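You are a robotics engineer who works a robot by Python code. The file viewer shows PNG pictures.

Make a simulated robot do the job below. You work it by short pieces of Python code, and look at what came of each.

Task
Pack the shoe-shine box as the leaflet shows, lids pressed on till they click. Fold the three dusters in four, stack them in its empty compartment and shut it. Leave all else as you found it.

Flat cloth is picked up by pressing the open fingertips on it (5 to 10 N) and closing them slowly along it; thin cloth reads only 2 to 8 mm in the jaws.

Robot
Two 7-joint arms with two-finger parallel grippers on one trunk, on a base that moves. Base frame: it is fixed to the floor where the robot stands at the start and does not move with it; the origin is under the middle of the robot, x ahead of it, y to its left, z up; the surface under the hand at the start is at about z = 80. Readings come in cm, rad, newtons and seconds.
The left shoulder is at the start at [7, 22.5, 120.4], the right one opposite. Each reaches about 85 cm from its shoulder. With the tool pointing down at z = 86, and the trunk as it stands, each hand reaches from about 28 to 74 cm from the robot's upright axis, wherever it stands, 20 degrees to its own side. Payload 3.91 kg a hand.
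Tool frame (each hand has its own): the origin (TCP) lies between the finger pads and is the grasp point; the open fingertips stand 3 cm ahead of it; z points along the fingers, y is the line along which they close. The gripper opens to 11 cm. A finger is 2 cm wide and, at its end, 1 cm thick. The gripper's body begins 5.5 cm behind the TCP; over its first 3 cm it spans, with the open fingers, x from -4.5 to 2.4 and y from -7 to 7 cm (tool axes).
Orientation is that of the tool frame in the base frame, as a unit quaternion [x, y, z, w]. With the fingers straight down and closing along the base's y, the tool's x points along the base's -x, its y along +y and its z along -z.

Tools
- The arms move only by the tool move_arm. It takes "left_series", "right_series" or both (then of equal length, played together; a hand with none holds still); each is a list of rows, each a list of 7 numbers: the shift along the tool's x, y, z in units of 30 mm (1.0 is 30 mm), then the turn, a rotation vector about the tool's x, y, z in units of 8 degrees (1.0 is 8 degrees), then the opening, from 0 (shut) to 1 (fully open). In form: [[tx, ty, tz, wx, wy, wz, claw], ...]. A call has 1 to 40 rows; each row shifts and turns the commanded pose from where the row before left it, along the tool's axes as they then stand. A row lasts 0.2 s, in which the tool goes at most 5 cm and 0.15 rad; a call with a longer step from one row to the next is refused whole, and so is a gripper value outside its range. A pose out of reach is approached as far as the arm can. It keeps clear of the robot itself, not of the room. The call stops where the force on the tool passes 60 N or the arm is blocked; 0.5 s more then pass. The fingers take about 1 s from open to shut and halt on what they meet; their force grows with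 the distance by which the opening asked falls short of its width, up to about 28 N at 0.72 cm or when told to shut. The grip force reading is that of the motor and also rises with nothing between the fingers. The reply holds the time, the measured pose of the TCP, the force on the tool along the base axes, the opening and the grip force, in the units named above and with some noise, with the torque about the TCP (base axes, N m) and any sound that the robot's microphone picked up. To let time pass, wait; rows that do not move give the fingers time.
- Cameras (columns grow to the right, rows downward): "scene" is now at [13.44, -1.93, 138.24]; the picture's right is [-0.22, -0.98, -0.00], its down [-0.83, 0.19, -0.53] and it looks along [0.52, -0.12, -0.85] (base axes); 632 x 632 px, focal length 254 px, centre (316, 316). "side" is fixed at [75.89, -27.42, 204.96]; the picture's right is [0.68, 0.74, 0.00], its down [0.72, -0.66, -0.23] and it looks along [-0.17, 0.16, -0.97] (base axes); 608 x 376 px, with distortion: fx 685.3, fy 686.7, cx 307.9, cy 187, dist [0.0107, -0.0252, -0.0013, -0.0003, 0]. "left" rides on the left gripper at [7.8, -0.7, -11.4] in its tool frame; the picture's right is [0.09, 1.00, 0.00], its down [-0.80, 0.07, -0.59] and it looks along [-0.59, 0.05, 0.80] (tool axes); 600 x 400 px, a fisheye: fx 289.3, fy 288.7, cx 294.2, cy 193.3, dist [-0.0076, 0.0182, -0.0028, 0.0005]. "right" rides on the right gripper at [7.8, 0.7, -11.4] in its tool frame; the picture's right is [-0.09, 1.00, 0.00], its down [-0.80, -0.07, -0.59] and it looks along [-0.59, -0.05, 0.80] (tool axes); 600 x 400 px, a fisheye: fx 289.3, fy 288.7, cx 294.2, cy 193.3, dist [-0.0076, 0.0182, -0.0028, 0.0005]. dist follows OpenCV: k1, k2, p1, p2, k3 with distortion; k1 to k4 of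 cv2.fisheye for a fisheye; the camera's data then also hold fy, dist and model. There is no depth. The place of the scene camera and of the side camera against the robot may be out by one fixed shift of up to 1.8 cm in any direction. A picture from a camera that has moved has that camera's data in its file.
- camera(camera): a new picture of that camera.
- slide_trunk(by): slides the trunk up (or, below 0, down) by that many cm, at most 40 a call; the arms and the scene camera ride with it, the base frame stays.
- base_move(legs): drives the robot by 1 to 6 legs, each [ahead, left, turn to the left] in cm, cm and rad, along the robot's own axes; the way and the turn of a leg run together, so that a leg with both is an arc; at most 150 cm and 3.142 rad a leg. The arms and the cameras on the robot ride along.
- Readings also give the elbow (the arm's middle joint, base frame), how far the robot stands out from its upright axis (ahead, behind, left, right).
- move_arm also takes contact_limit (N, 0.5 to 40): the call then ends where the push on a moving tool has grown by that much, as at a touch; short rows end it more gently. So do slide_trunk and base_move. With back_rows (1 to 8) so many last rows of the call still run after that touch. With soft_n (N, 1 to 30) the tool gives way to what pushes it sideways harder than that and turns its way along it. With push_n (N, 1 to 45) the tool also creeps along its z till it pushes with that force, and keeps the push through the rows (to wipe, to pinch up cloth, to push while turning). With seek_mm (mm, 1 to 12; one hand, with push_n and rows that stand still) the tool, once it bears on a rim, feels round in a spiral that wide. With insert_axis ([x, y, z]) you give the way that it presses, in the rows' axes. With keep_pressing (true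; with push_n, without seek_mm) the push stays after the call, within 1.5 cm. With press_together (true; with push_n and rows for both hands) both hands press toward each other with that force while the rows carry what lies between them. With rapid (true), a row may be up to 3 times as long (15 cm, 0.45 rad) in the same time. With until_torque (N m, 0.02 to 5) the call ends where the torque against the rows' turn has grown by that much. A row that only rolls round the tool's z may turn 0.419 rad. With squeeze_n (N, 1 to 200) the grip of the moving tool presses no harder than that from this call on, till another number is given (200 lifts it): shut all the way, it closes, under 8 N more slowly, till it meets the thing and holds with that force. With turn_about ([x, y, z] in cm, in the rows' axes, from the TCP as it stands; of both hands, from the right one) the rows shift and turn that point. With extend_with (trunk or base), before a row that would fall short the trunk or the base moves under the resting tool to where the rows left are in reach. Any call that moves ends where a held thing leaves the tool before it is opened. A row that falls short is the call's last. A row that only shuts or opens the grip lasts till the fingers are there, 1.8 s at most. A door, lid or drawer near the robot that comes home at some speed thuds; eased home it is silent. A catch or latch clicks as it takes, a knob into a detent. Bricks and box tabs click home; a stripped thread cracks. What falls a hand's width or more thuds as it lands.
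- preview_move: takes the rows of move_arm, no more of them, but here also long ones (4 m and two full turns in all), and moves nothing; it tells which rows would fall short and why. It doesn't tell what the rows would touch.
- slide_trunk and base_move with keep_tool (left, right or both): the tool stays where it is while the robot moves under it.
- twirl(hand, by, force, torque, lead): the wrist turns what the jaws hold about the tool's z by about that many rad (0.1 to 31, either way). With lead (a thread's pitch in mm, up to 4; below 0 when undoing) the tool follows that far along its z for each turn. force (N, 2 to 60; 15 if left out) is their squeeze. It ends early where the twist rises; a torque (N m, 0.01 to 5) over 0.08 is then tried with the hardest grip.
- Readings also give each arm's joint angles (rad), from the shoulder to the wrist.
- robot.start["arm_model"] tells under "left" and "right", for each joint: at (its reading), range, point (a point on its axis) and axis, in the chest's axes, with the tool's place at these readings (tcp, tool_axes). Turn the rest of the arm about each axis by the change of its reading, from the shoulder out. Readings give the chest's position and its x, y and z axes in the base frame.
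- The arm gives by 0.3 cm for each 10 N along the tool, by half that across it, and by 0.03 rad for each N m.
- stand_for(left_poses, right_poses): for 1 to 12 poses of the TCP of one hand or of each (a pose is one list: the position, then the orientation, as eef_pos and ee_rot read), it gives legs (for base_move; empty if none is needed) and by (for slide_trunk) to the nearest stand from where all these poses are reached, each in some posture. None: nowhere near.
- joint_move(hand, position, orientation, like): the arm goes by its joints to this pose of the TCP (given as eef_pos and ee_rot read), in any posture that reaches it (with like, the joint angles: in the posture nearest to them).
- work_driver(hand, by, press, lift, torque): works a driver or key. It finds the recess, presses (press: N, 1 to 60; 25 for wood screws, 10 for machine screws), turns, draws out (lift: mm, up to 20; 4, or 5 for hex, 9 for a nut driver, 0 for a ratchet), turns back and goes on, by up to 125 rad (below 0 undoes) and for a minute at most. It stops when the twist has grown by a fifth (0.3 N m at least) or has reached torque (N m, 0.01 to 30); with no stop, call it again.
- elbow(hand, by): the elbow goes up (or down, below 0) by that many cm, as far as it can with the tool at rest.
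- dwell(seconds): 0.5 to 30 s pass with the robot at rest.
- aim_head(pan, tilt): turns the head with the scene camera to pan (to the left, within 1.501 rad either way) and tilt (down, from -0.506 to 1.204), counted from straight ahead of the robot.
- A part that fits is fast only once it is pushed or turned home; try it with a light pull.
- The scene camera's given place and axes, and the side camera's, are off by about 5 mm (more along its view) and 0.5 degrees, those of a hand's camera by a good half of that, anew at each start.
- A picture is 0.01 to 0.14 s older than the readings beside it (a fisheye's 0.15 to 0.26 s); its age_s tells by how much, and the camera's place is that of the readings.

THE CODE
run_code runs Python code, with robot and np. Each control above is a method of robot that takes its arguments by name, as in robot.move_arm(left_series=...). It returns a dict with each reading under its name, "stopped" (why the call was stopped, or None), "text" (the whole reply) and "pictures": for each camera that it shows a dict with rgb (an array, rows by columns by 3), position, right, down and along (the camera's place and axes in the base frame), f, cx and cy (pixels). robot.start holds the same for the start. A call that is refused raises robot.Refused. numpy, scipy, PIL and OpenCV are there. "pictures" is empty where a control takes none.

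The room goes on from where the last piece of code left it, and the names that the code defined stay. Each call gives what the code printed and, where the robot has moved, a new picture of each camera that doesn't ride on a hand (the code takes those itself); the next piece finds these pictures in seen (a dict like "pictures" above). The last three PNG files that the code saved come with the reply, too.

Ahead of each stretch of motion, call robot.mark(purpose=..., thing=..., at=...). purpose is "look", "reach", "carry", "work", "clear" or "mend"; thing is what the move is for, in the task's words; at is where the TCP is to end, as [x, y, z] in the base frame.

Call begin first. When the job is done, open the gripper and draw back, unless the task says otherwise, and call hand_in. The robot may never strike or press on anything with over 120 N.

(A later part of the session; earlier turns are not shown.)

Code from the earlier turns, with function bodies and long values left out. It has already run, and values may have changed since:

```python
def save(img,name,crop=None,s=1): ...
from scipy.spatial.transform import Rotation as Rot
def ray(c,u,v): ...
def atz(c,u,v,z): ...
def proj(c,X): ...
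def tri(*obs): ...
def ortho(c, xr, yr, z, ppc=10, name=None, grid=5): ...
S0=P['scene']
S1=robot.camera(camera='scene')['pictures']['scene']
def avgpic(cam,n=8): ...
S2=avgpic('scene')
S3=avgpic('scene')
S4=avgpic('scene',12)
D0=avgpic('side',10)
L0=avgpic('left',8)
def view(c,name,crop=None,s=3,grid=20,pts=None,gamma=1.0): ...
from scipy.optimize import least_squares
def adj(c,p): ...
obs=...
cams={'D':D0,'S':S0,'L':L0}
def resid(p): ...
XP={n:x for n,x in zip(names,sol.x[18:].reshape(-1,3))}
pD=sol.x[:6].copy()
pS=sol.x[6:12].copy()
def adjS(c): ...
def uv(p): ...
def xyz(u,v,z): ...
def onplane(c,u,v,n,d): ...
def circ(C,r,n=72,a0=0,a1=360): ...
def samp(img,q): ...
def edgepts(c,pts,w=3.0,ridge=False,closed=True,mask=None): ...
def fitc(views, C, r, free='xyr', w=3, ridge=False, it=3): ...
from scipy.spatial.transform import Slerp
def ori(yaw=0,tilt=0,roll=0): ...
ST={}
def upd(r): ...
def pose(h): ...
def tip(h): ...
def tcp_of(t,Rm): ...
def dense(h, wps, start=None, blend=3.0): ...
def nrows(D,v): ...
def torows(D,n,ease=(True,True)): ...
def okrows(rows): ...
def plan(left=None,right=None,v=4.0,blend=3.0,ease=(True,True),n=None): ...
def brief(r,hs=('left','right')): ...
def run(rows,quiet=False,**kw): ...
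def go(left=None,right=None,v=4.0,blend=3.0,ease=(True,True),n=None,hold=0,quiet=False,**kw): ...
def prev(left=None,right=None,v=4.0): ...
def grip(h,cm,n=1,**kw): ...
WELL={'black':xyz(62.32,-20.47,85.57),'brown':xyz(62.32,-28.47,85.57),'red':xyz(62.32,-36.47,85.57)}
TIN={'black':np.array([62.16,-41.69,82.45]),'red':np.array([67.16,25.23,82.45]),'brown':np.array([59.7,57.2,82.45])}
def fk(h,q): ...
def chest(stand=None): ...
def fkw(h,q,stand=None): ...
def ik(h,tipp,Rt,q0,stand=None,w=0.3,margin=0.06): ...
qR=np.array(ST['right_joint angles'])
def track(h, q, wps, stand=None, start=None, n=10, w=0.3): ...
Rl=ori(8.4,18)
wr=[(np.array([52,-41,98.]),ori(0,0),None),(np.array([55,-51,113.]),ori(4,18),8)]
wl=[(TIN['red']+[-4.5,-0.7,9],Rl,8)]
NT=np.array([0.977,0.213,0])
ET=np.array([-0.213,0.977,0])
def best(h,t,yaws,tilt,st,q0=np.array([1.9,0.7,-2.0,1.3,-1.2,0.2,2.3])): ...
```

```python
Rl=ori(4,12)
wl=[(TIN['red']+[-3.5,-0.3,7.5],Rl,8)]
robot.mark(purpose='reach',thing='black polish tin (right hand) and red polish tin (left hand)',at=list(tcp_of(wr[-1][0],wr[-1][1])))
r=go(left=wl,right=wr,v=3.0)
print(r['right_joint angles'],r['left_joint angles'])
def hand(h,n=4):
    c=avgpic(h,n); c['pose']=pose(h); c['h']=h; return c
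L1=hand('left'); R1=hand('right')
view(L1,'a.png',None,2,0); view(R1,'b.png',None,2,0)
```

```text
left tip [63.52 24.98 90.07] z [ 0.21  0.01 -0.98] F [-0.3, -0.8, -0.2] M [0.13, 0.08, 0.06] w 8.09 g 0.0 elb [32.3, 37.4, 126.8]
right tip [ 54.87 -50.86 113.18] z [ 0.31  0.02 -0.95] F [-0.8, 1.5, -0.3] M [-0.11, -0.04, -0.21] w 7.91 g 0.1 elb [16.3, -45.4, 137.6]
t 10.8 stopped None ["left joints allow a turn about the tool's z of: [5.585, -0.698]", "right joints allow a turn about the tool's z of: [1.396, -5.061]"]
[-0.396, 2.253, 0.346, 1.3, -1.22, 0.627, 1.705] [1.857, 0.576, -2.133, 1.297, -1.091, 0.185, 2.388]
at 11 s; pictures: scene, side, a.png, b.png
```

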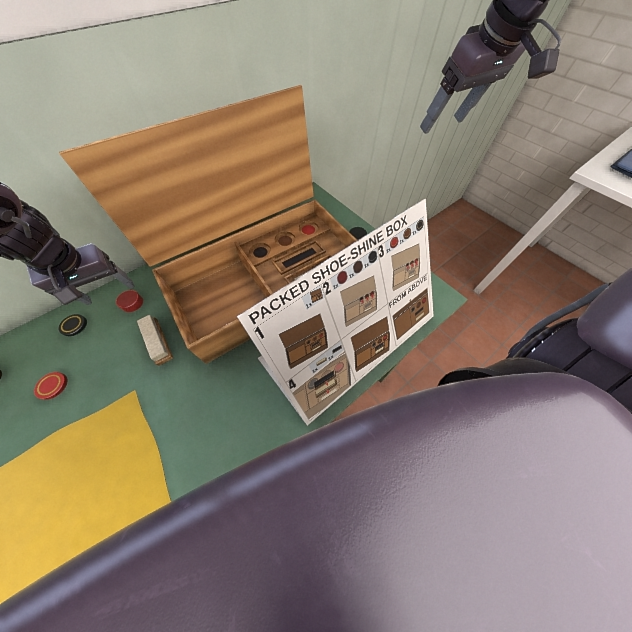

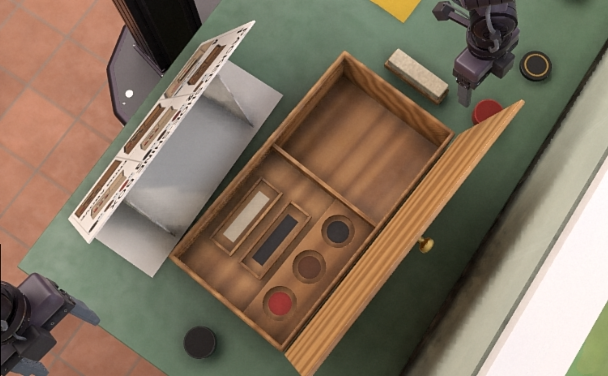

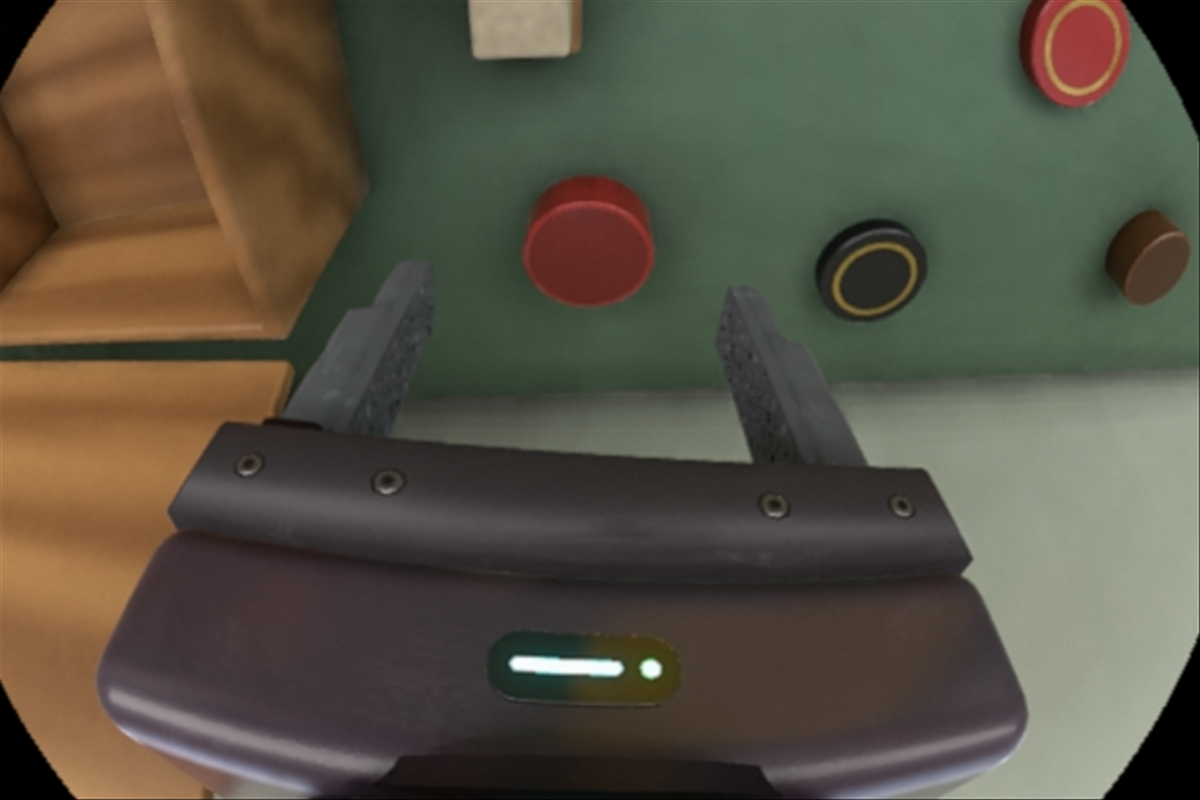

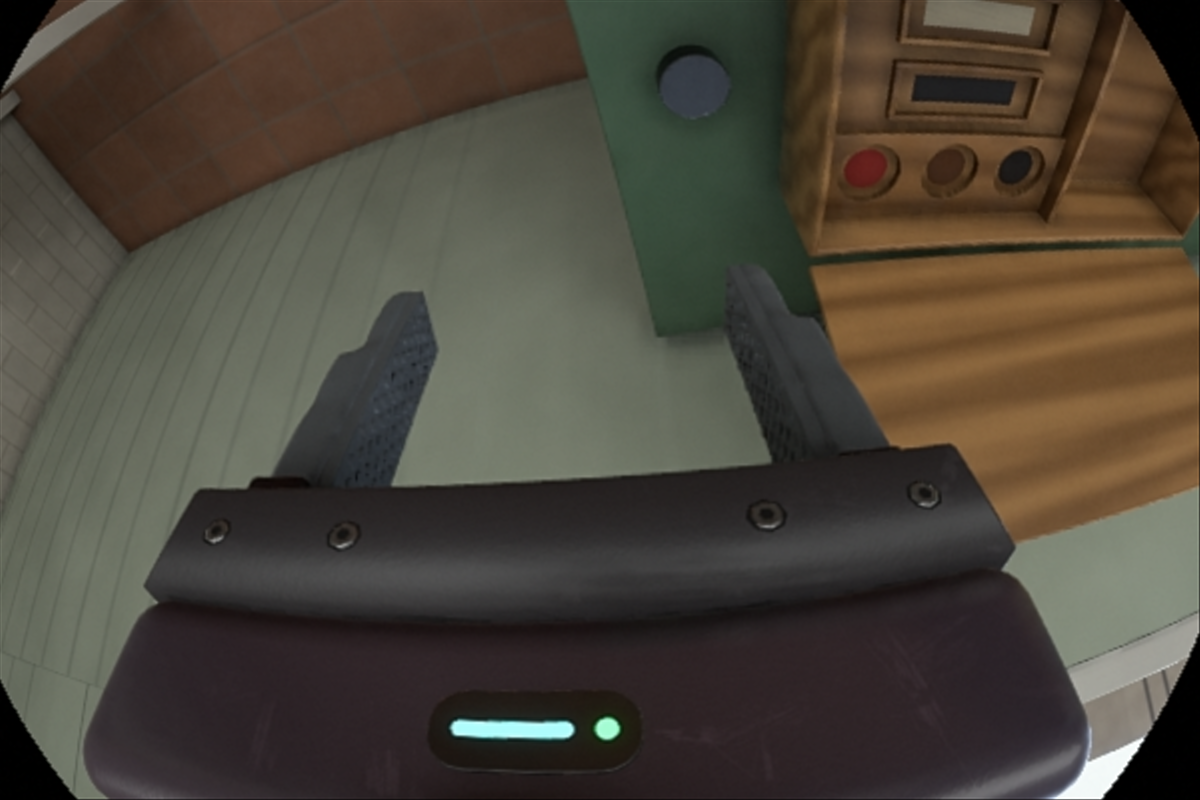

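```python
Rt=ori(6,16); tB=np.array([58,-47,111.])
q2,e=ik('right',tB,Rt,np.array([2.2,0.8,-2.3,1.2,-1.3,0.4,1.8])); print(q2,e)
robot.mark(purpose='reach',thing='black polish tin',at=list(tcp_of(tB,Rt)))
try:
    r=upd(robot.joint_move(hand='right',position=[float(x) for x in tcp_of(tB,Rt)],orientation=[float(x) for x in Rot.from_matrix(Rt).as_quat()],like=[float(x) for x in q2]))
    brief(r); print(r['right_joint angles'])
except robot.Refused as e: print('refused',e)
```

```text
[ 2.39  0.9  -2.34  1.15 -1.41  0.46  1.62] 0.0014120494715165876
left tip [63.55 24.99 90.03] z [ 0.21  0.01 -0.98] F [-1.9, 0.0, 0.6] M [0.13, -0.08, -0.18] w 8.09 g 0.2 elb [32.3, 37.4, 126.8]
right tip [ 58.02 -46.97 110.98] z [ 0.27  0.03 -0.96] F [1.3, 1.8, 0.4] M [-0.17, 0.15, -0.22] w 7.91 g 0.1 elb [20.7, -45.3, 134.4]
t 16.9 stopped None []
[2.44, 0.908, -2.389, 1.187, -1.389, 0.476, 1.641]
at 17 s; pictures: scene, side
```

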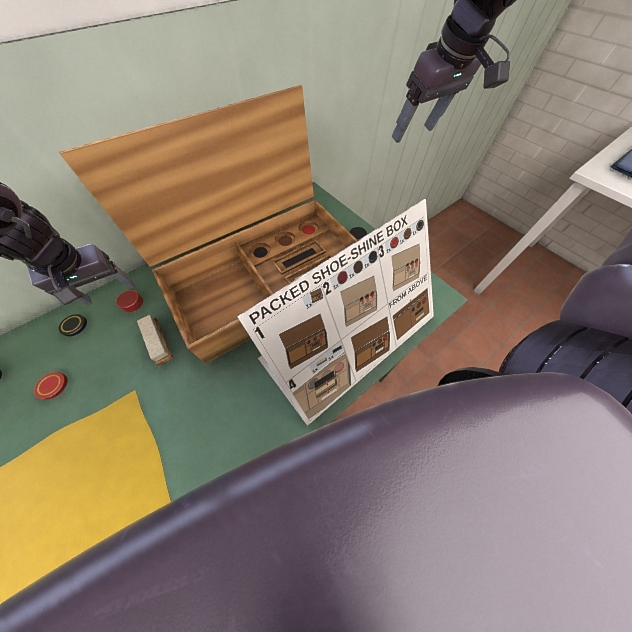

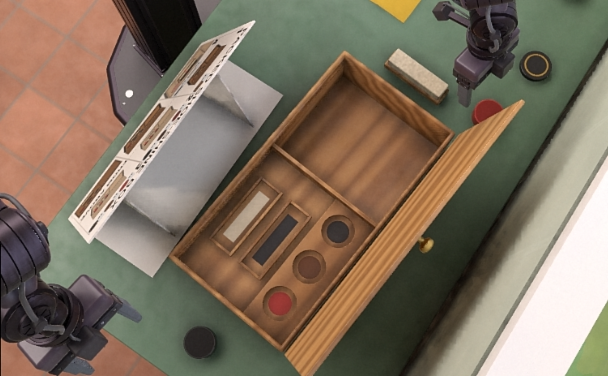

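```python
R2=hand('right')
LEAF=np.array([[33.67,-0.92,106.4],[43.4,-42,106.4]])
def segd(a,b,c,d):
    s=np.linspace(0,1,40)[:,None]; A=a+(b-a)*s; B=c+(d-c)*s
    return np.linalg.norm(A[:,None]-B[None],axis=-1).min()
def clear(h,q,st=None):
    p,Rm,pts=fkw(h,q,st)
    cam=p+Rm@np.array([7.8,0,-11.4]); loop=p+Rm@np.array([7.8,0,-16])
    return np.array([segd(pts[1],pts[3],*LEAF),segd(pts[3],pts[4],*LEAF),segd(pts[4],pts[5],*LEAF),segd(cam,loop,*LEAF)]).round(1)
qR=np.array(ST['right_joint angles'])
for tilt in (4,8,12):
    Rt=ori(8.4,tilt)
    wps=[(TIN['black']+[-1,-1,14],Rt),(TIN['black']+[0,0,7],Rt),(TIN['black']+[0,0,-1],Rt),(TIN['black']+[0,0,10],Rt),(WELL['black']+[0,0,8],Rt),(WELL['black']+[0,0,1.4],Rt)]
    print(tilt)
    for q,e in track('right',qR,wps,n=5): print('  ',q,round(e,2),fkw('right',q)[2][3],clear('right',q))
    prev(right=wps)
```

```text
4
   [ 2.01  0.66 -2.4   0.96 -1.23  0.59  1.7 ] 0.0 [ 29.93 -39.75 129.53] [26.3 20.6 20.2 10.1]
   [ 1.85  0.63 -2.37  0.91 -1.1   0.54  1.77] 0.0 [ 31.52 -39.09 125.93] [22.4 15.5 18.   9.9]
   [ 1.66  0.6  -2.36  0.83 -0.96  0.52  1.81] 0.0 [ 32.66 -38.23 121.36] [17.8  9.7 16.1 11.8]
   [ 1.91  0.63 -2.38  0.92 -1.15  0.57  1.75] 0.0 [ 31.18 -39.03 127.42] [23.8 17.7 19.  10.1]
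   [ 1.84  0.1  -2.16  0.88 -1.23  0.52  2.23] 0.0 [ 36.31 -23.89 127.31] [21.  19.9 27.8 19. ]
   [ 1.72  0.09 -2.18  0.84 -1.14  0.45  2.25] 0.0 [ 36.95 -23.61 123.67] [17.4 15.9 25.6 18.7]
22 every row is in reach
8
   [ 2.05  0.75 -2.37  1.08 -1.17  0.49  1.76] 0.0 [ 28.01 -41.94 129.73] [27.7 20.3 18.9  9. ]
   [ 1.89  0.72 -2.35  1.04 -1.03  0.45  1.82] 0.0 [ 29.78 -41.26 126.39] [23.9 15.1 16.5  8.6]
   [ 1.7   0.69 -2.34  0.96 -0.88  0.42  1.85] 0.0 [ 31.12 -40.43 122.12] [19.5  9.1 14.2 11.2]
   [ 1.95  0.72 -2.35  1.05 -1.09  0.47  1.8 ] 0.0 [ 29.37 -41.25 127.8 ] [25.3 17.4 17.6  9. ]
   [ 1.86  0.19 -2.12  1.03 -1.17  0.4   2.31] 0.0 [ 35.91 -26.42 127.97] [21.8 20.2 26.3 18. ]
   [ 1.74  0.18 -2.15  1.   -1.07  0.34  2.32] 0.0 [ 36.66 -26.05 124.41] [18.2 16.  24.  17.5]
22 every row is in reach
12
   [ 2.09  0.84 -2.35  1.19 -1.11  0.42  1.8 ] 0.0 [ 26.18 -43.78 129.63] [28.9 19.8 17.6  8. ]
   [ 1.92  0.8  -2.34  1.15 -0.97  0.37  1.85] 0.0 [ 28.11 -43.06 126.56] [25.2 14.4 14.9  7.4]
   [ 1.73  0.77 -2.33  1.07 -0.81  0.34  1.88] 0.0 [ 29.64 -42.22 122.56] [21.   8.3 12.3 10.9]
   [ 1.98  0.81 -2.34  1.16 -1.03  0.39  1.83] 0.0 [ 27.64 -43.1  127.89] [26.6 16.8 16.1  7.9]
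   [ 1.88  0.26 -2.1   1.16 -1.11  0.3   2.37] 0.0 [ 35.45 -28.44 128.4 ] [22.4 20.1 24.8 16.7]
   [ 1.76  0.24 -2.13  1.12 -1.02  0.24  2.38] 0.0 [ 36.29 -27.98 124.9 ] [18.9 15.9 22.4 16.4]
22 every row is in reach
at 17 s; pictures: scene, side
```

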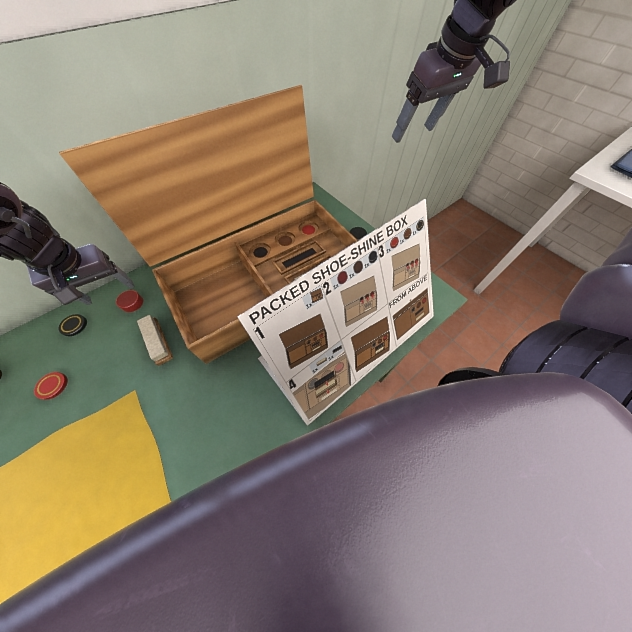

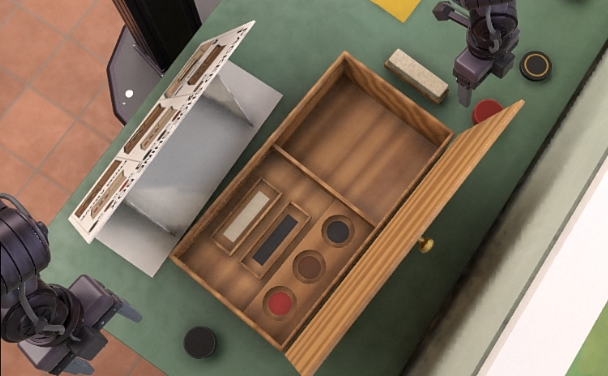

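```python
Rr=ori(8.4,6)
robot.mark(purpose='reach',thing='black polish tin',at=list(tcp_of(TIN['black']+[0,0,-1.1],Rr)))
r=go(right=[(TIN['black']+[-0.3,-1.5,17],Rr,8),(TIN['black']+[0,0,6.5],Rr,8)],v=3.5)
q=np.array(r['right_joint angles']); print(q,clear('right',q))
R3=hand('right'); L1=hand('left',6)
view(R3,'a.png',(150,60,450,260),5,10); view(L1,'b.png',(150,50,450,250),5,10)
```

```text
right tip [ 62.28 -41.68  88.95] z [ 0.1   0.01 -0.99] F [-0.9, 1.1, 0.7] M [-0.24, -0.11, 0.03] w 7.91 g 0.1 elb [30.1, -41.1, 125.1]
t 19.0 stopped None ["right joints allow a turn about the tool's z of: [1.396, -4.887]"]
[ 1.82  0.72 -2.23  0.98 -1.14  0.41  1.74] [22.5 14.8 16.7  8.8]
at 19 s; pictures: scene, side, a.png, b.png
```

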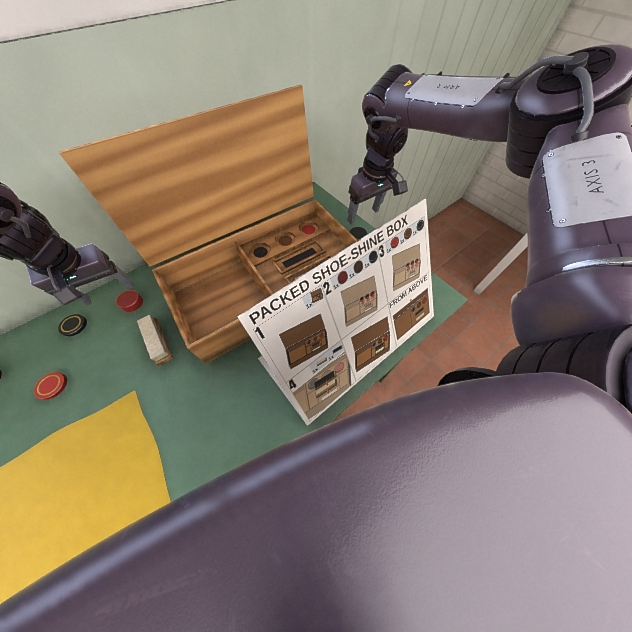

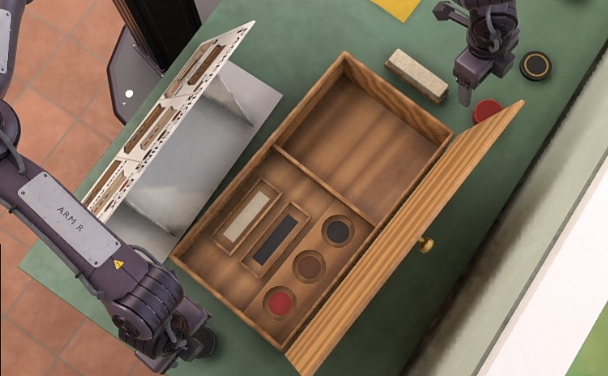

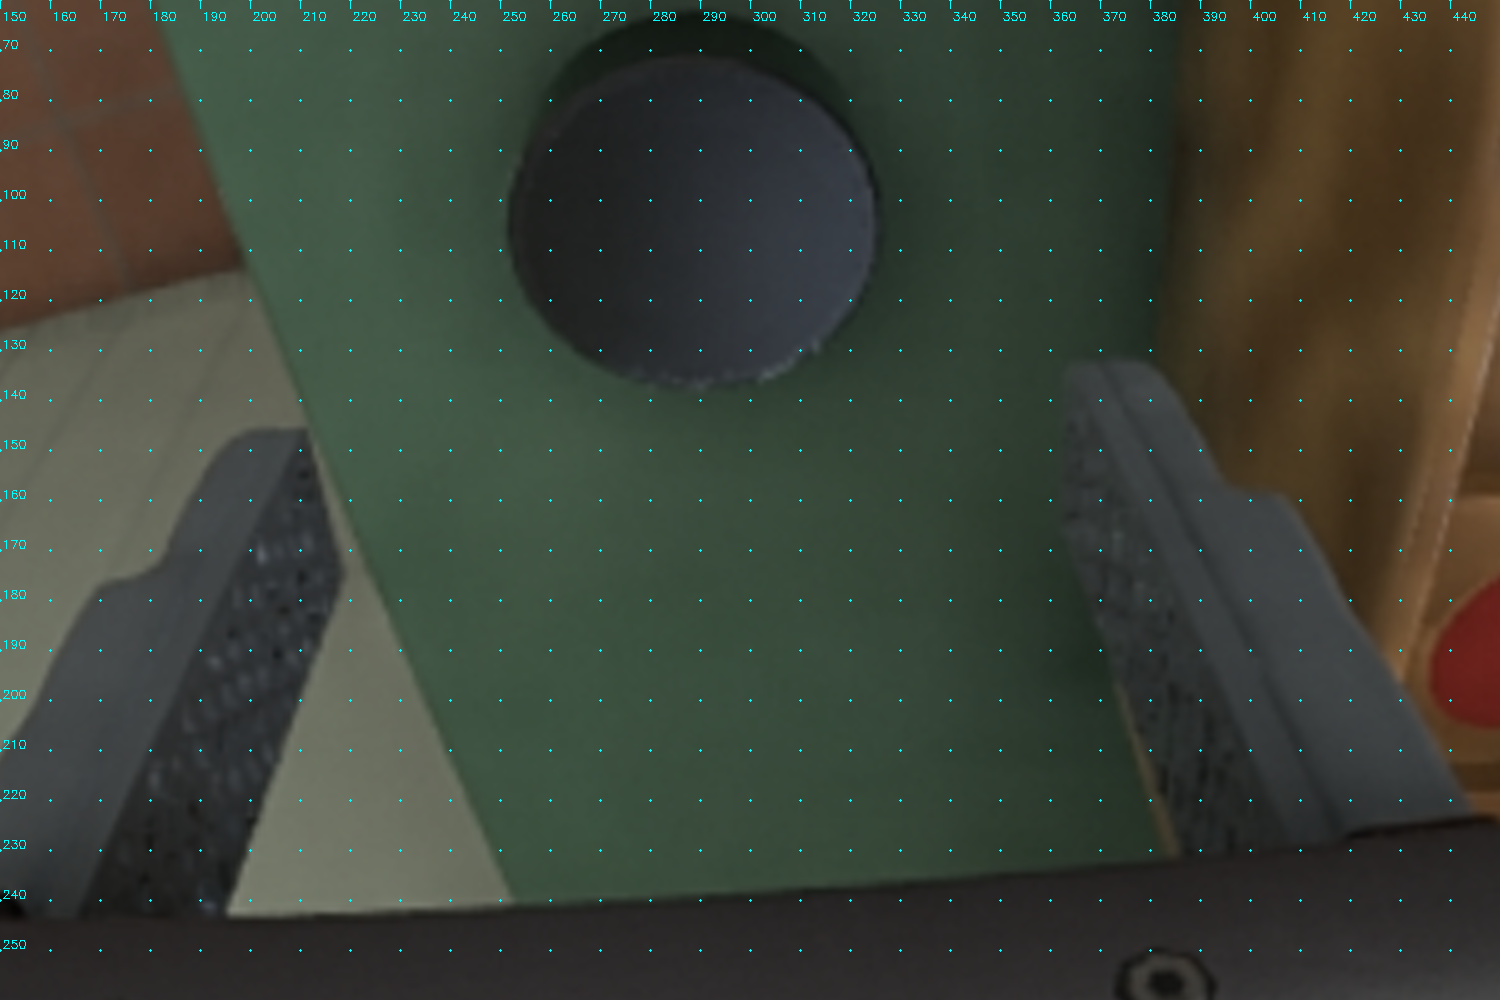

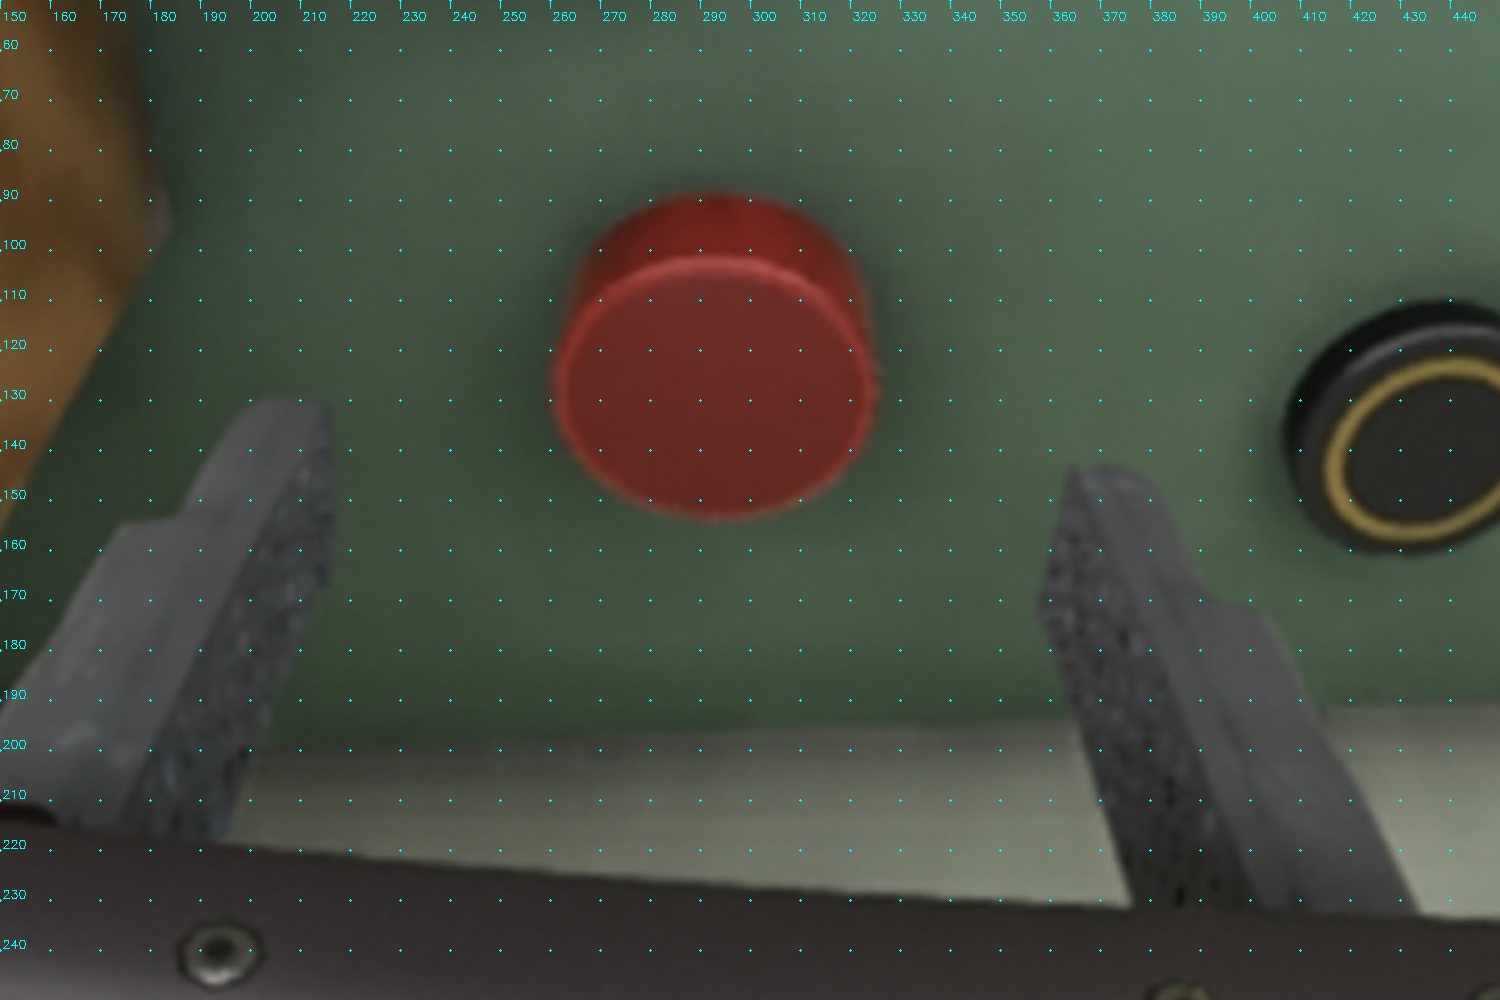

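```python
L0['pose']=(np.array(robot.start['left_eef_pos']),Rot.from_quat(robot.start['left_ee_rot']).as_matrix()); L0['h']='left'
def adjloc(c,p):
    # correction in the camera's own axes
    B=np.array([c['right'],c['down'],c['along']]).T
    u_,s_,vt=np.linalg.svd(B); B=u_@vt
    c2=dict(c); c2['position']=c['position']+B@p[:3]
    B2=B@Rot.from_rotvec(p[3:6]).as_matrix()
    c2['right'],c2['down'],c2['along']=B2.T
    return c2
def toloc(c,p):
    B=np.array([c['right'],c['down'],c['along']]); return np.r_[B@p[:3],B@p[3:]]
CAL={'side':toloc(D0,pD),'scene':toloc(S0,pS),'left':np.zeros(6),'right':np.zeros(6)}
D0['h']='side'
for c in (S0,S1,S2,S3,S4): c['h']='scene'
def C(c): return adjloc(c,CAL[c['h']])
PTS={n:[(cams[k],uv_) for k,uv_ in o.items()] for n,o in obs.items()}
FING=[(L0,11.0,[(191,130),(193.5,160),(388.5,146),(380.5,173.5)]),(L1,8.09,[(215.5,130.5),(217,161),(364.3,142.8),(357.5,171)]),(R3,7.91,[(211.5,145.8),(218.8,174),(363.3,132.3),(362.3,165)])]
# circles: name -> [centre, radius key, z key, views, ridge]
CIRC={
'kspot':[XP['black'].copy(),'spot','floor',[(D0,0,360),(S0,0,360),(R1,-90,150),(R2,-90,150)],False],
'bspot':[XP['brown'].copy(),'spot','floor',[(D0,0,360),(S0,0,360),(L0,-180,30),(R1,-90,150),(R2,-90,150)],False],
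'rspot':[XP['red'].copy(),'spot','floor',[(D0,0,360),(S0,0,360),(L0,-180,30),(R1,-90,150),(R2,-90,150)],False],
'ktin':[TIN['black'].copy(),'tin','tin',[(D0,0,360),(S0,-90,60),(R1,-100,100),(R2,-100,100),(R3,-100,100)],False],
'rtin':[TIN['red'].copy(),'tin','tin',[(L1,-100,100),(S4,-60,110),(D0,100,220)],False],
'klid':[np.array([66.52,39.57,81.2]),'ring','lid',[(D0,0,360),(S0,0,360),(L1,0,360),(S1,0,360)],True],
'rlid':[np.array([51.6,43.9,81.2]),'ring','lid',[(L0,0,360),(S0,0,360),(L1,-150,150),(S1,0,360)],True],
}
S4n=avgpic('scene',6); S4n['h']='scene'; CIRC['rtin'][3][1]=(S4n,-60,110)
RAD={'spot':1.97,'tin':2.775,'ring':2.14}; ZZ={'floor':85.57,'tin':82.45,'lid':81.2}
def bundle(it=3,verbose=True):
    global FP
    for k in range(it):
        E=[]
        for n,(Cc,rk,zk,vs,rid) in CIRC.items():
            for c,a0,a1 in vs:
                cc=C(c); cen=np.r_[Cc[:2],ZZ[zk]]
                w=(5 if c['h'] in('left','right') else 2.5) if (k==0 and it>2) else 2
                cq,_,_=fitc([(cc,a0,a1)],cen,RAD[rk],'xy',w,rid,2)
                E.append((n,c,a0,a1,edgepts(cc,circ(cq[:3],RAD[rk],24,a0,a1),2,rid)))
        gs=list(CAL); pn=list(PTS); cn=list(CIRC); rk=list(RAD); zk=list(ZZ)
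        x0=np.r_[np.concatenate([CAL[g] for g in gs]),np.concatenate([XP[n] for n in pn]),np.concatenate([CIRC[n][0][:2] for n in cn]),[RAD[a] for a in rk],[ZZ[a] for a in zk],FP]
        def un(x):
            i=6*len(gs); cal=dict(zip(gs,x[:i].reshape(-1,6))); X=dict(zip(pn,x[i:i+3*len(pn)].reshape(-1,3))); i+=3*len(pn)
            Cs=dict(zip(cn,x[i:i+2*len(cn)].reshape(-1,2))); i+=2*len(cn)
            return cal,X,Cs,dict(zip(rk,x[i:i+len(rk)])),dict(zip(zk,x[i+len(rk):i+len(rk)+len(zk)])),x[-3:]
        def f(x,rep=False):
            cal,X,Cs,ra,zz,fp=un(x); r=[]; cache={}
            def cam(c):
                if id(c) not in cache: cache[id(c)]=adjloc(c,cal[c['h']])
                return cache[id(c)]
            for n in pn:
                for c,q in PTS[n]: r.append((proj(cam(c),X[n])-q)/0.7)
            for n,c,a0,a1,(e,nn,ok) in E:
                d=((proj(cam(c),circ(np.r_[Cs[n],zz[CIRC[n][2]]],ra[CIRC[n][1]],24,a0,a1))-e)*nn).sum(1)[ok]
                r.append(d/1.2)
                if rep: print(n,c['h'],len(d),round(float(np.sqrt(np.mean(d**2))),2),end='; ')
            for c,w,qs in FING:
                p,Rm=c['pose']; y=w/2+fp[0]
                T=np.array([[fp[1],-y,fp[2]],[-fp[1],-y,fp[2]],[fp[1],y,fp[2]],[-fp[1],y,fp[2]]])
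                d=(proj(cam(c),p+T@Rm.T)-np.array(qs)).ravel(); r.append(d/1.0)
                if rep: print('fing',d.round(1))
            for g in gs:
                hd=g in('left','right'); r.append(cal[g][:3]/(0.3 if hd else 1.1)); r.append(cal[g][3:]/(0.005 if hd else 0.007))
            r.append((fp-[0.05,1,3])/[0.1,0.05,0.05])
            zs=np.array([X[n][2] for n in ['tabFR','dustBR','dustBL','leafBaseBL']])-[0,0.15,0.15,0.2]; r.append((zs-zs.mean())/0.15)
            return np.concatenate(r)
        s=least_squares(f,x0,loss='soft_l1',x_scale='jac')
        cal,X,Cs,ra,zz,FP=un(s.x); CAL.update(cal); XP.update(X); RAD.update(ra); ZZ.update(zz)
        for n in cn: CIRC[n][0]=np.r_[Cs[n],ZZ[CIRC[n][2]]]
    if verbose:
        f(s.x,True)
        for g in gs: print(g,CAL[g][:3],np.degrees(CAL[g][3:]))
        print(RAD,ZZ,FP)
        for n in cn: print(n,CIRC[n][0],uv(CIRC[n][0]))
        print([XP[n][2].round(2) for n in ['tabFR','dustBR','dustBL','leafBaseBL']])
FP=np.array([0.05,1,3.])
bundle()
```

```text
kspot side 24 0.16; kspot scene 24 0.29; kspot right 24 0.42; kspot right 24 0.5; bspot side 24 0.25; bspot scene 24 0.28; bspot left 24 0.28; bspot right 24 0.66; bspot right 24 0.53; rspot side 24 0.6; rspot scene 23 0.36; rspot left 19 0.3; rspot right 24 0.57; rspot right 24 0.59; ktin side 24 0.63; ktin scene 24 0.31; ktin right 24 0.85; ktin right 24 1.01; ktin right 23 0.68; rtin left 24 0.53; rtin scene 24 0.55; rtin side 24 0.6; klid side 24 0.22; klid scene 24 0.45; klid left 24 0.26; klid scene 15 1.03; rlid left 24 0.29; rlid scene 24 0.29; rlid left 22 0.28; rlid scene 13 1.58; fing [-0.8  0.3 -0.3 -0.1  0.2 -0.3  0.2  0.3]
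fing [ 0.2  0.3  0.3 -0.1  0.9 -0.3  0.8  0.3]
fing [ 0.3 -0.8  0.7  0.5 -0.9  0.  -0.9 -1.4]
side [-0.06  1.36  0.17] [-0.28 -0.16  0.04]
scene [0.16 0.12 0.01] [ 0.33 -0.35 -0.21]
left [0.28 0.02 0.31] [-0.36  0.12 -0.1 ]
right [ 0.42 -0.14  0.75] [0.13 0.05 0.07]
{'spot': np.float64(1.9840235446116343), 'tin': np.float64(2.796540534317801), 'ring': np.float64(2.143998080106311)} {'floor': np.float64(85.19514436369175), 'tin': np.float64(81.93057551215287), 'lid': np.float64(80.94879100558893)} [0.09 0.96 2.99]
kspot [ 65.24 -11.07  85.2 ] [ 62.92 -20.49  85.2 ]
bspot [ 66.39 -19.02  85.2 ] [ 62.9  -28.52  85.2 ]
rspot [ 67.54 -26.94  85.2 ] [ 62.88 -36.52  85.2 ]
ktin [ 62.78 -41.68  81.93] [ 56.01 -50.4   81.93]
rtin [67.93 25.64 81.93] [70.95 15.44 81.93]
klid [67.   39.96 80.95] [72.12 29.74 80.95]
rlid [52.08 44.49 80.95] [58.02 36.41 80.95]
[np.float64(79.54), np.float64(79.76), np.float64(79.82), np.float64(79.83)]
at 19 s; pictures: none, as the robot has not moved
```

```python
tk=np.r_[CIRC['ktin'][0][:2]+[-0.1,0],81.15]; tr=np.r_[CIRC['rtin'][0][:2]+[-0.1,0],81.25]
robot.mark(purpose='reach',thing='black and red polish tins',at=list(tcp_of(tk,Rr)))
r=go(left=[(tr+[-0.6,0,4],Rl,7.2),(tr,Rl,7.2)],right=[(tk+[0,0,4],Rr,7.2),(tk,Rr,7.2)],v=2.0)
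q=np.array(r['right_joint angles']); print(q,clear('right',q))
R4=hand('right',6); L2=hand('left',6)
view(C(R4),'a.png',(170,60,420,260),5,10,pts=circ(CIRC['ktin'][0],RAD['tin'],24)); view(C(L2),'b.png',(170,60,420,260),5,10,pts=circ(CIRC['rtin'][0],RAD['tin'],24))
```

```text
left tip [67.96 25.68 81.23] z [ 0.21  0.01 -0.98] F [-0.2, -1.5, 0.0] M [0.23, -0.02, 0.03] w 7.17 g 0.1 elb [35.3, 32.7, 120.7]
right tip [ 62.69 -41.75  81.18] z [ 0.1   0.02 -0.99] F [0.1, 1.8, 0.3] M [-0.13, -0.16, -0.3] w 7.21 g 0.2 elb [31.5, -39.9, 120.0]
t 21.4 stopped None ["left joints allow a turn about the tool's z of: [5.585, -5.411]", "right joints allow a turn about the tool's z of: [1.571, -4.887]"]
[ 1.6   0.67 -2.12  0.83 -1.05  0.36  1.7 ] [17.5  9.  15.8 11.6]
at 21 s; pictures: scene, side, a.png, b.png
```

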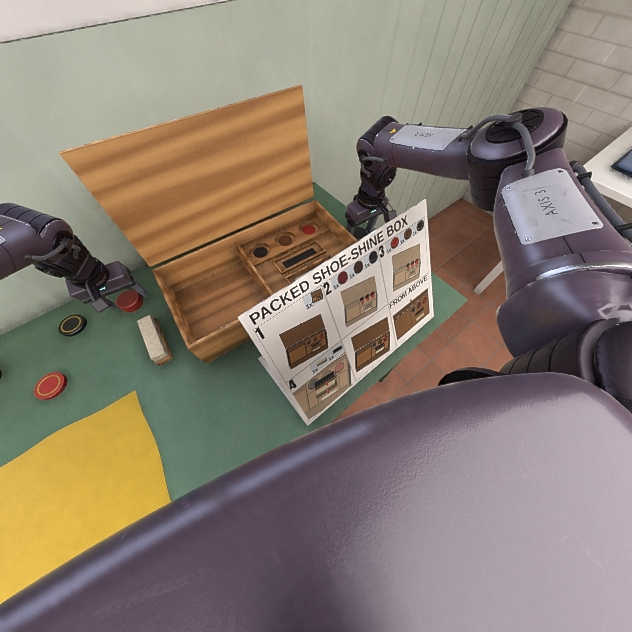

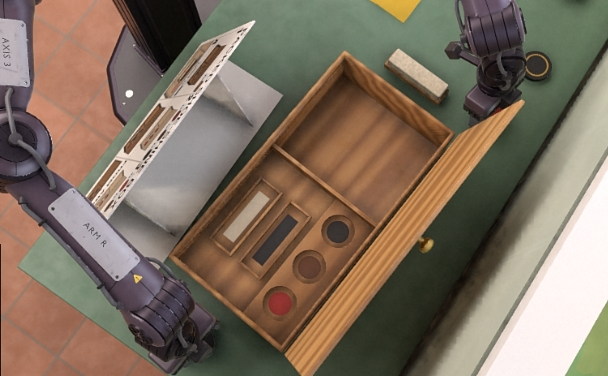

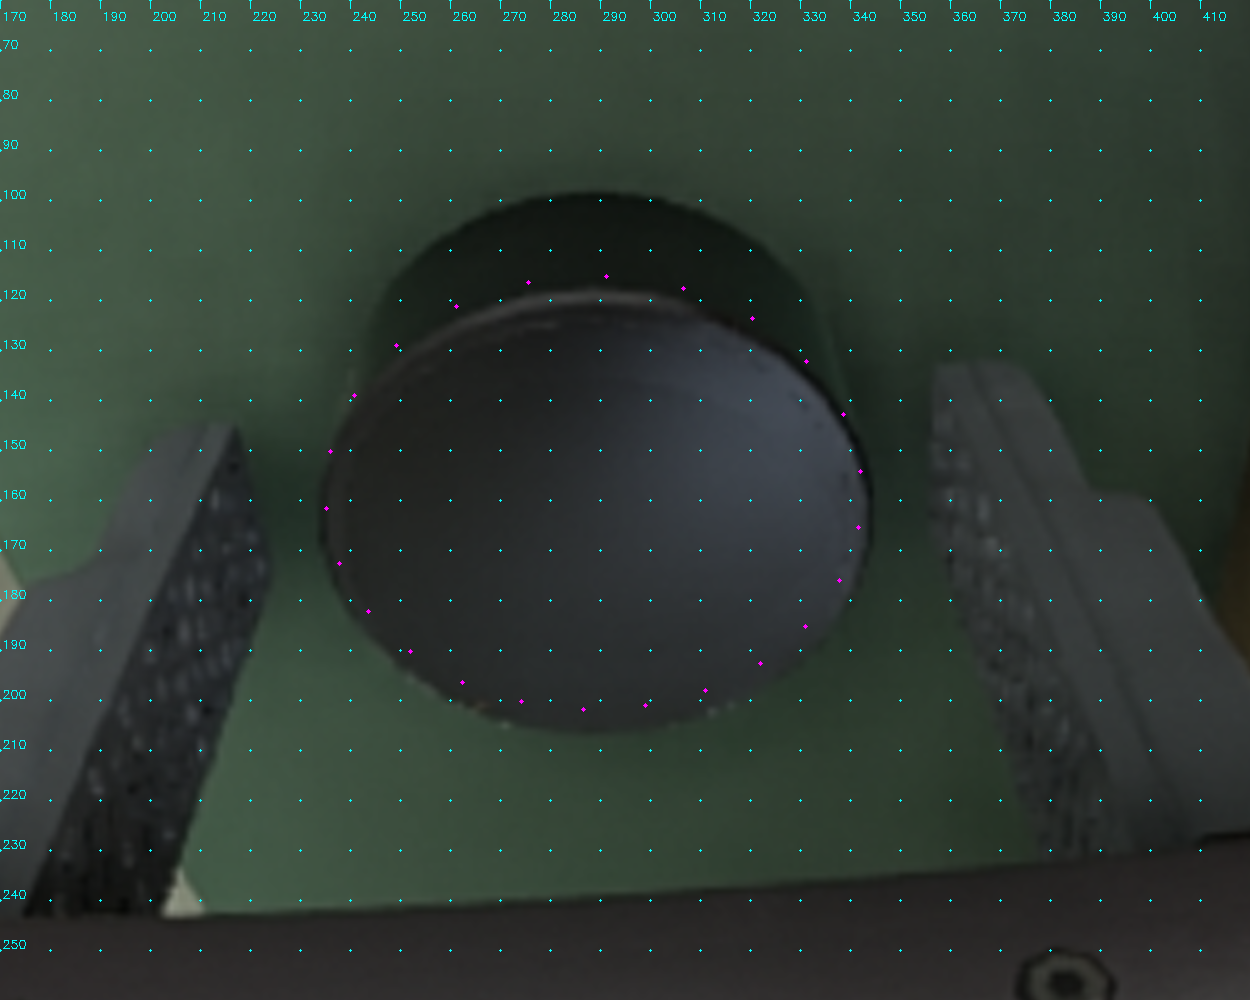

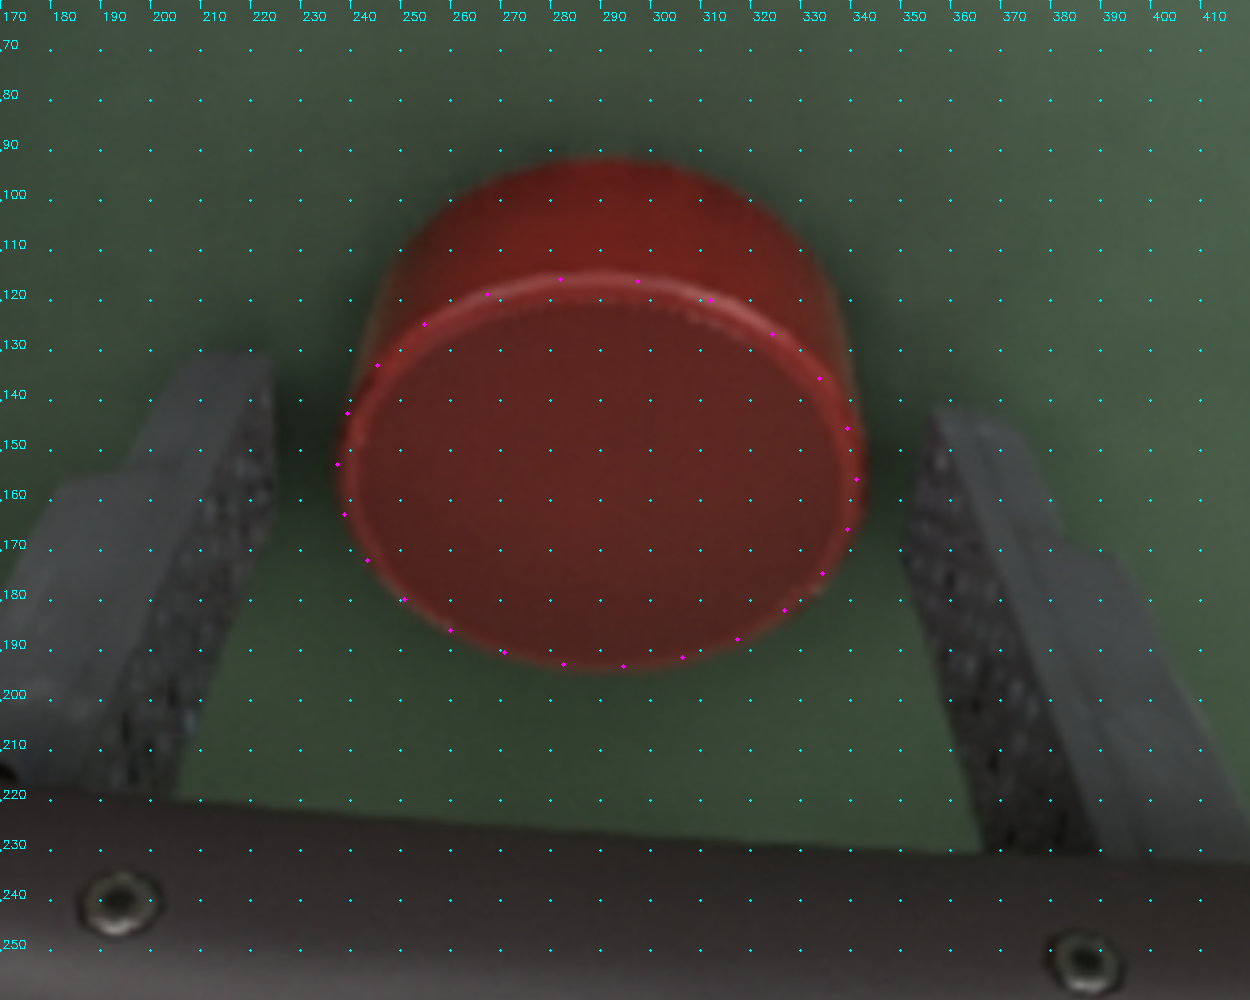

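```python
CIRC['ktin'][3].append((R4,-100,100)); CIRC['rtin'][3].append((L2,-100,100))
FING.append((R4,7.21,[(217.3,144.8),(224.2,174),(356.8,132.8),(356,163.5)]))
FING.append((L2,7.17,[(224,130.3),(225,161),(357,141.3),(350,170.5)]))
bundle(3)
for c,n in ((R4,'ktin'),(L2,'rtin')):
    cen=CIRC[n][0].copy(); cen[2]=80
    print(n,'bottom',fitc([(C(c),130,240)],cen,RAD['tin'],'z',6))
```

```text
kspot side 24 0.18; kspot scene 24 0.33; kspot right 24 0.41; kspot right 24 0.57; bspot side 24 0.23; bspot scene 24 0.3; bspot left 24 0.27; bspot right 24 0.64; bspot right 24 0.59; rspot side 24 0.62; rspot scene 23 0.35; rspot left 19 0.33; rspot right 24 0.61; rspot right 24 0.57; ktin side 23 0.65; ktin scene 24 0.26; ktin right 24 0.78; ktin right 24 0.93; ktin right 24 1.61; ktin right 24 0.85; rtin left 24 0.59; rtin scene 24 0.7; rtin side 23 0.52; rtin left 24 0.35; klid side 24 0.19; klid scene 24 0.49; klid left 24 0.27; klid scene 15 1.07; rlid left 24 0.24; rlid scene 24 0.38; rlid left 22 0.26; rlid scene 13 1.52; fing [-0.5  0.1 -0.1 -0.5 -0.5 -0.5 -0.4 -0.1]
fing [ 0.5  0.1  0.6 -0.5  0.2 -0.6  0.2 -0.1]
fing [-0.7 -0.9 -0.2  0.8  0.2  0.1 -0.1 -1.1]
fing [-0.5 -0.5  0.1  0.4 -0.   0.1 -0.1  1. ]
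fing [0.6 0.9 0.7 0.1 0.1 0.4 0.6 0.1]
side [0.08 1.57 0.06] [-0.17 -0.22 -0.05]
scene [ 0.18  0.17 -0.08] [ 0.41 -0.36 -0.25]
left [0.28 0.03 0.27] [-0.44  0.15 -0.12]
right [ 0.34 -0.22  1.01] [-0.01  0.34  0.03]
{'spot': np.float64(1.9820860566028173), 'tin': np.float64(2.7431000284259945), 'ring': np.float64(2.1417937583613442)} {'floor': np.float64(85.24547534537497), 'tin': np.float64(82.21686995119788), 'lid': np.float64(81.04670446891124)} [0.07 0.96 2.99]
kspot [ 65.27 -11.08  85.25] [ 62.95 -20.49  85.25]
bspot [ 66.43 -19.02  85.25] [ 62.94 -28.52  85.25]
rspot [ 67.6  -26.93  85.25] [ 62.94 -36.51  85.25]
ktin [ 62.82 -41.67  82.22] [ 56.06 -50.4   82.22]
rtin [67.8  25.66 82.22] [70.83 15.48 82.22]
klid [66.96 39.96 81.05] [72.08 29.75 81.05]
rlid [52.06 44.45 81.05] [58.   36.37 81.05]
[np.float64(79.58), np.float64(79.8), np.float64(79.86), np.float64(79.88)]
ktin bottom (array([ 62.82, -41.67,  79.8 ,   2.74]), 0.25, 72)
rtin bottom (array([67.81, 25.66, 79.66,  2.74]), 0.2, 72)
at 21 s; pictures: none, as the robot has not moved
```

```python
WELL={'black':CIRC['kspot'][0].copy(),'brown':CIRC['bspot'][0].copy(),'red':CIRC['rspot'][0].copy()}
r=run({'left_series':[[0,0,0,0,0,0,0.4]]*2,'right_series':[[0,0,0,0,0,0,0.4]]*2})
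robot.mark(purpose='carry',thing='black polish tin to its well; red tin lifted',at=list(tcp_of(WELL['black']+[0,0,1.4],Rr)))
tl=tip('left'); tr_=tip('right')
if r['left_gripper_width']>5 and r['right_gripper_width']>5:
    r=go(left=[(tl+[-1,0,7],Rl),(np.array([54,21,95.]),ori(14,12))],right=[(tr_+[0,0,13],Rr),(WELL['black']+[-0.3,0,9.5],Rr),(WELL['black']+[0,0,5],Rr)],v=3.5)
    R5=hand('right',6); L3=hand('left',6)
    view(C(R5),'a.png',(120,20,470,260),4,10,pts=np.r_[circ(WELL['black']+[0,0,0.95],2.94,36),circ(WELL['brown'],1.98,24)])
    view(C(L3),'b.png',None,2,0)
```

```text
left tip [67.95 25.71 81.26] z [ 0.21  0.01 -0.98] F [-1.1, -1.2, 0.3] M [0.25, -0.09, 0.05] w 5.36 g 27.2 elb [35.2, 33.0, 120.7]
right tip [ 62.66 -41.71  81.23] z [ 0.1   0.02 -0.99] F [0.1, 1.5, -0.1] M [-0.27, -0.12, -0.07] w 5.37 g 27.2 elb [31.5, -39.9, 120.1]
t 22.4 stopped None ["left joints allow a turn about the tool's z of: [5.585, -5.411]", "right joints allow a turn about the tool's z of: [1.571, -4.887]"]
left tip [53.98 20.84 95.06] z [ 0.2   0.05 -0.98] F [-1.1, -0.8, -1.1] M [0.22, -0.08, -0.09] w 5.36 g 27.0 elb [29.2, 40.8, 129.3]
right tip [ 65.12 -10.85  90.1 ] z [ 0.1   0.01 -0.99] F [-0.5, 0.5, 1.1] M [-0.25, -0.04, -0.1] w 5.37 g 27.4 elb [36.7, -25.4, 124.3]
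t 26.7 stopped None ["left joints allow a turn about the tool's z of: [5.934, -0.175]", "right joints allow a turn about the tool's z of: [0.873, -5.585]"]
at 27 s; pictures: scene, side, a.png, b.png
```

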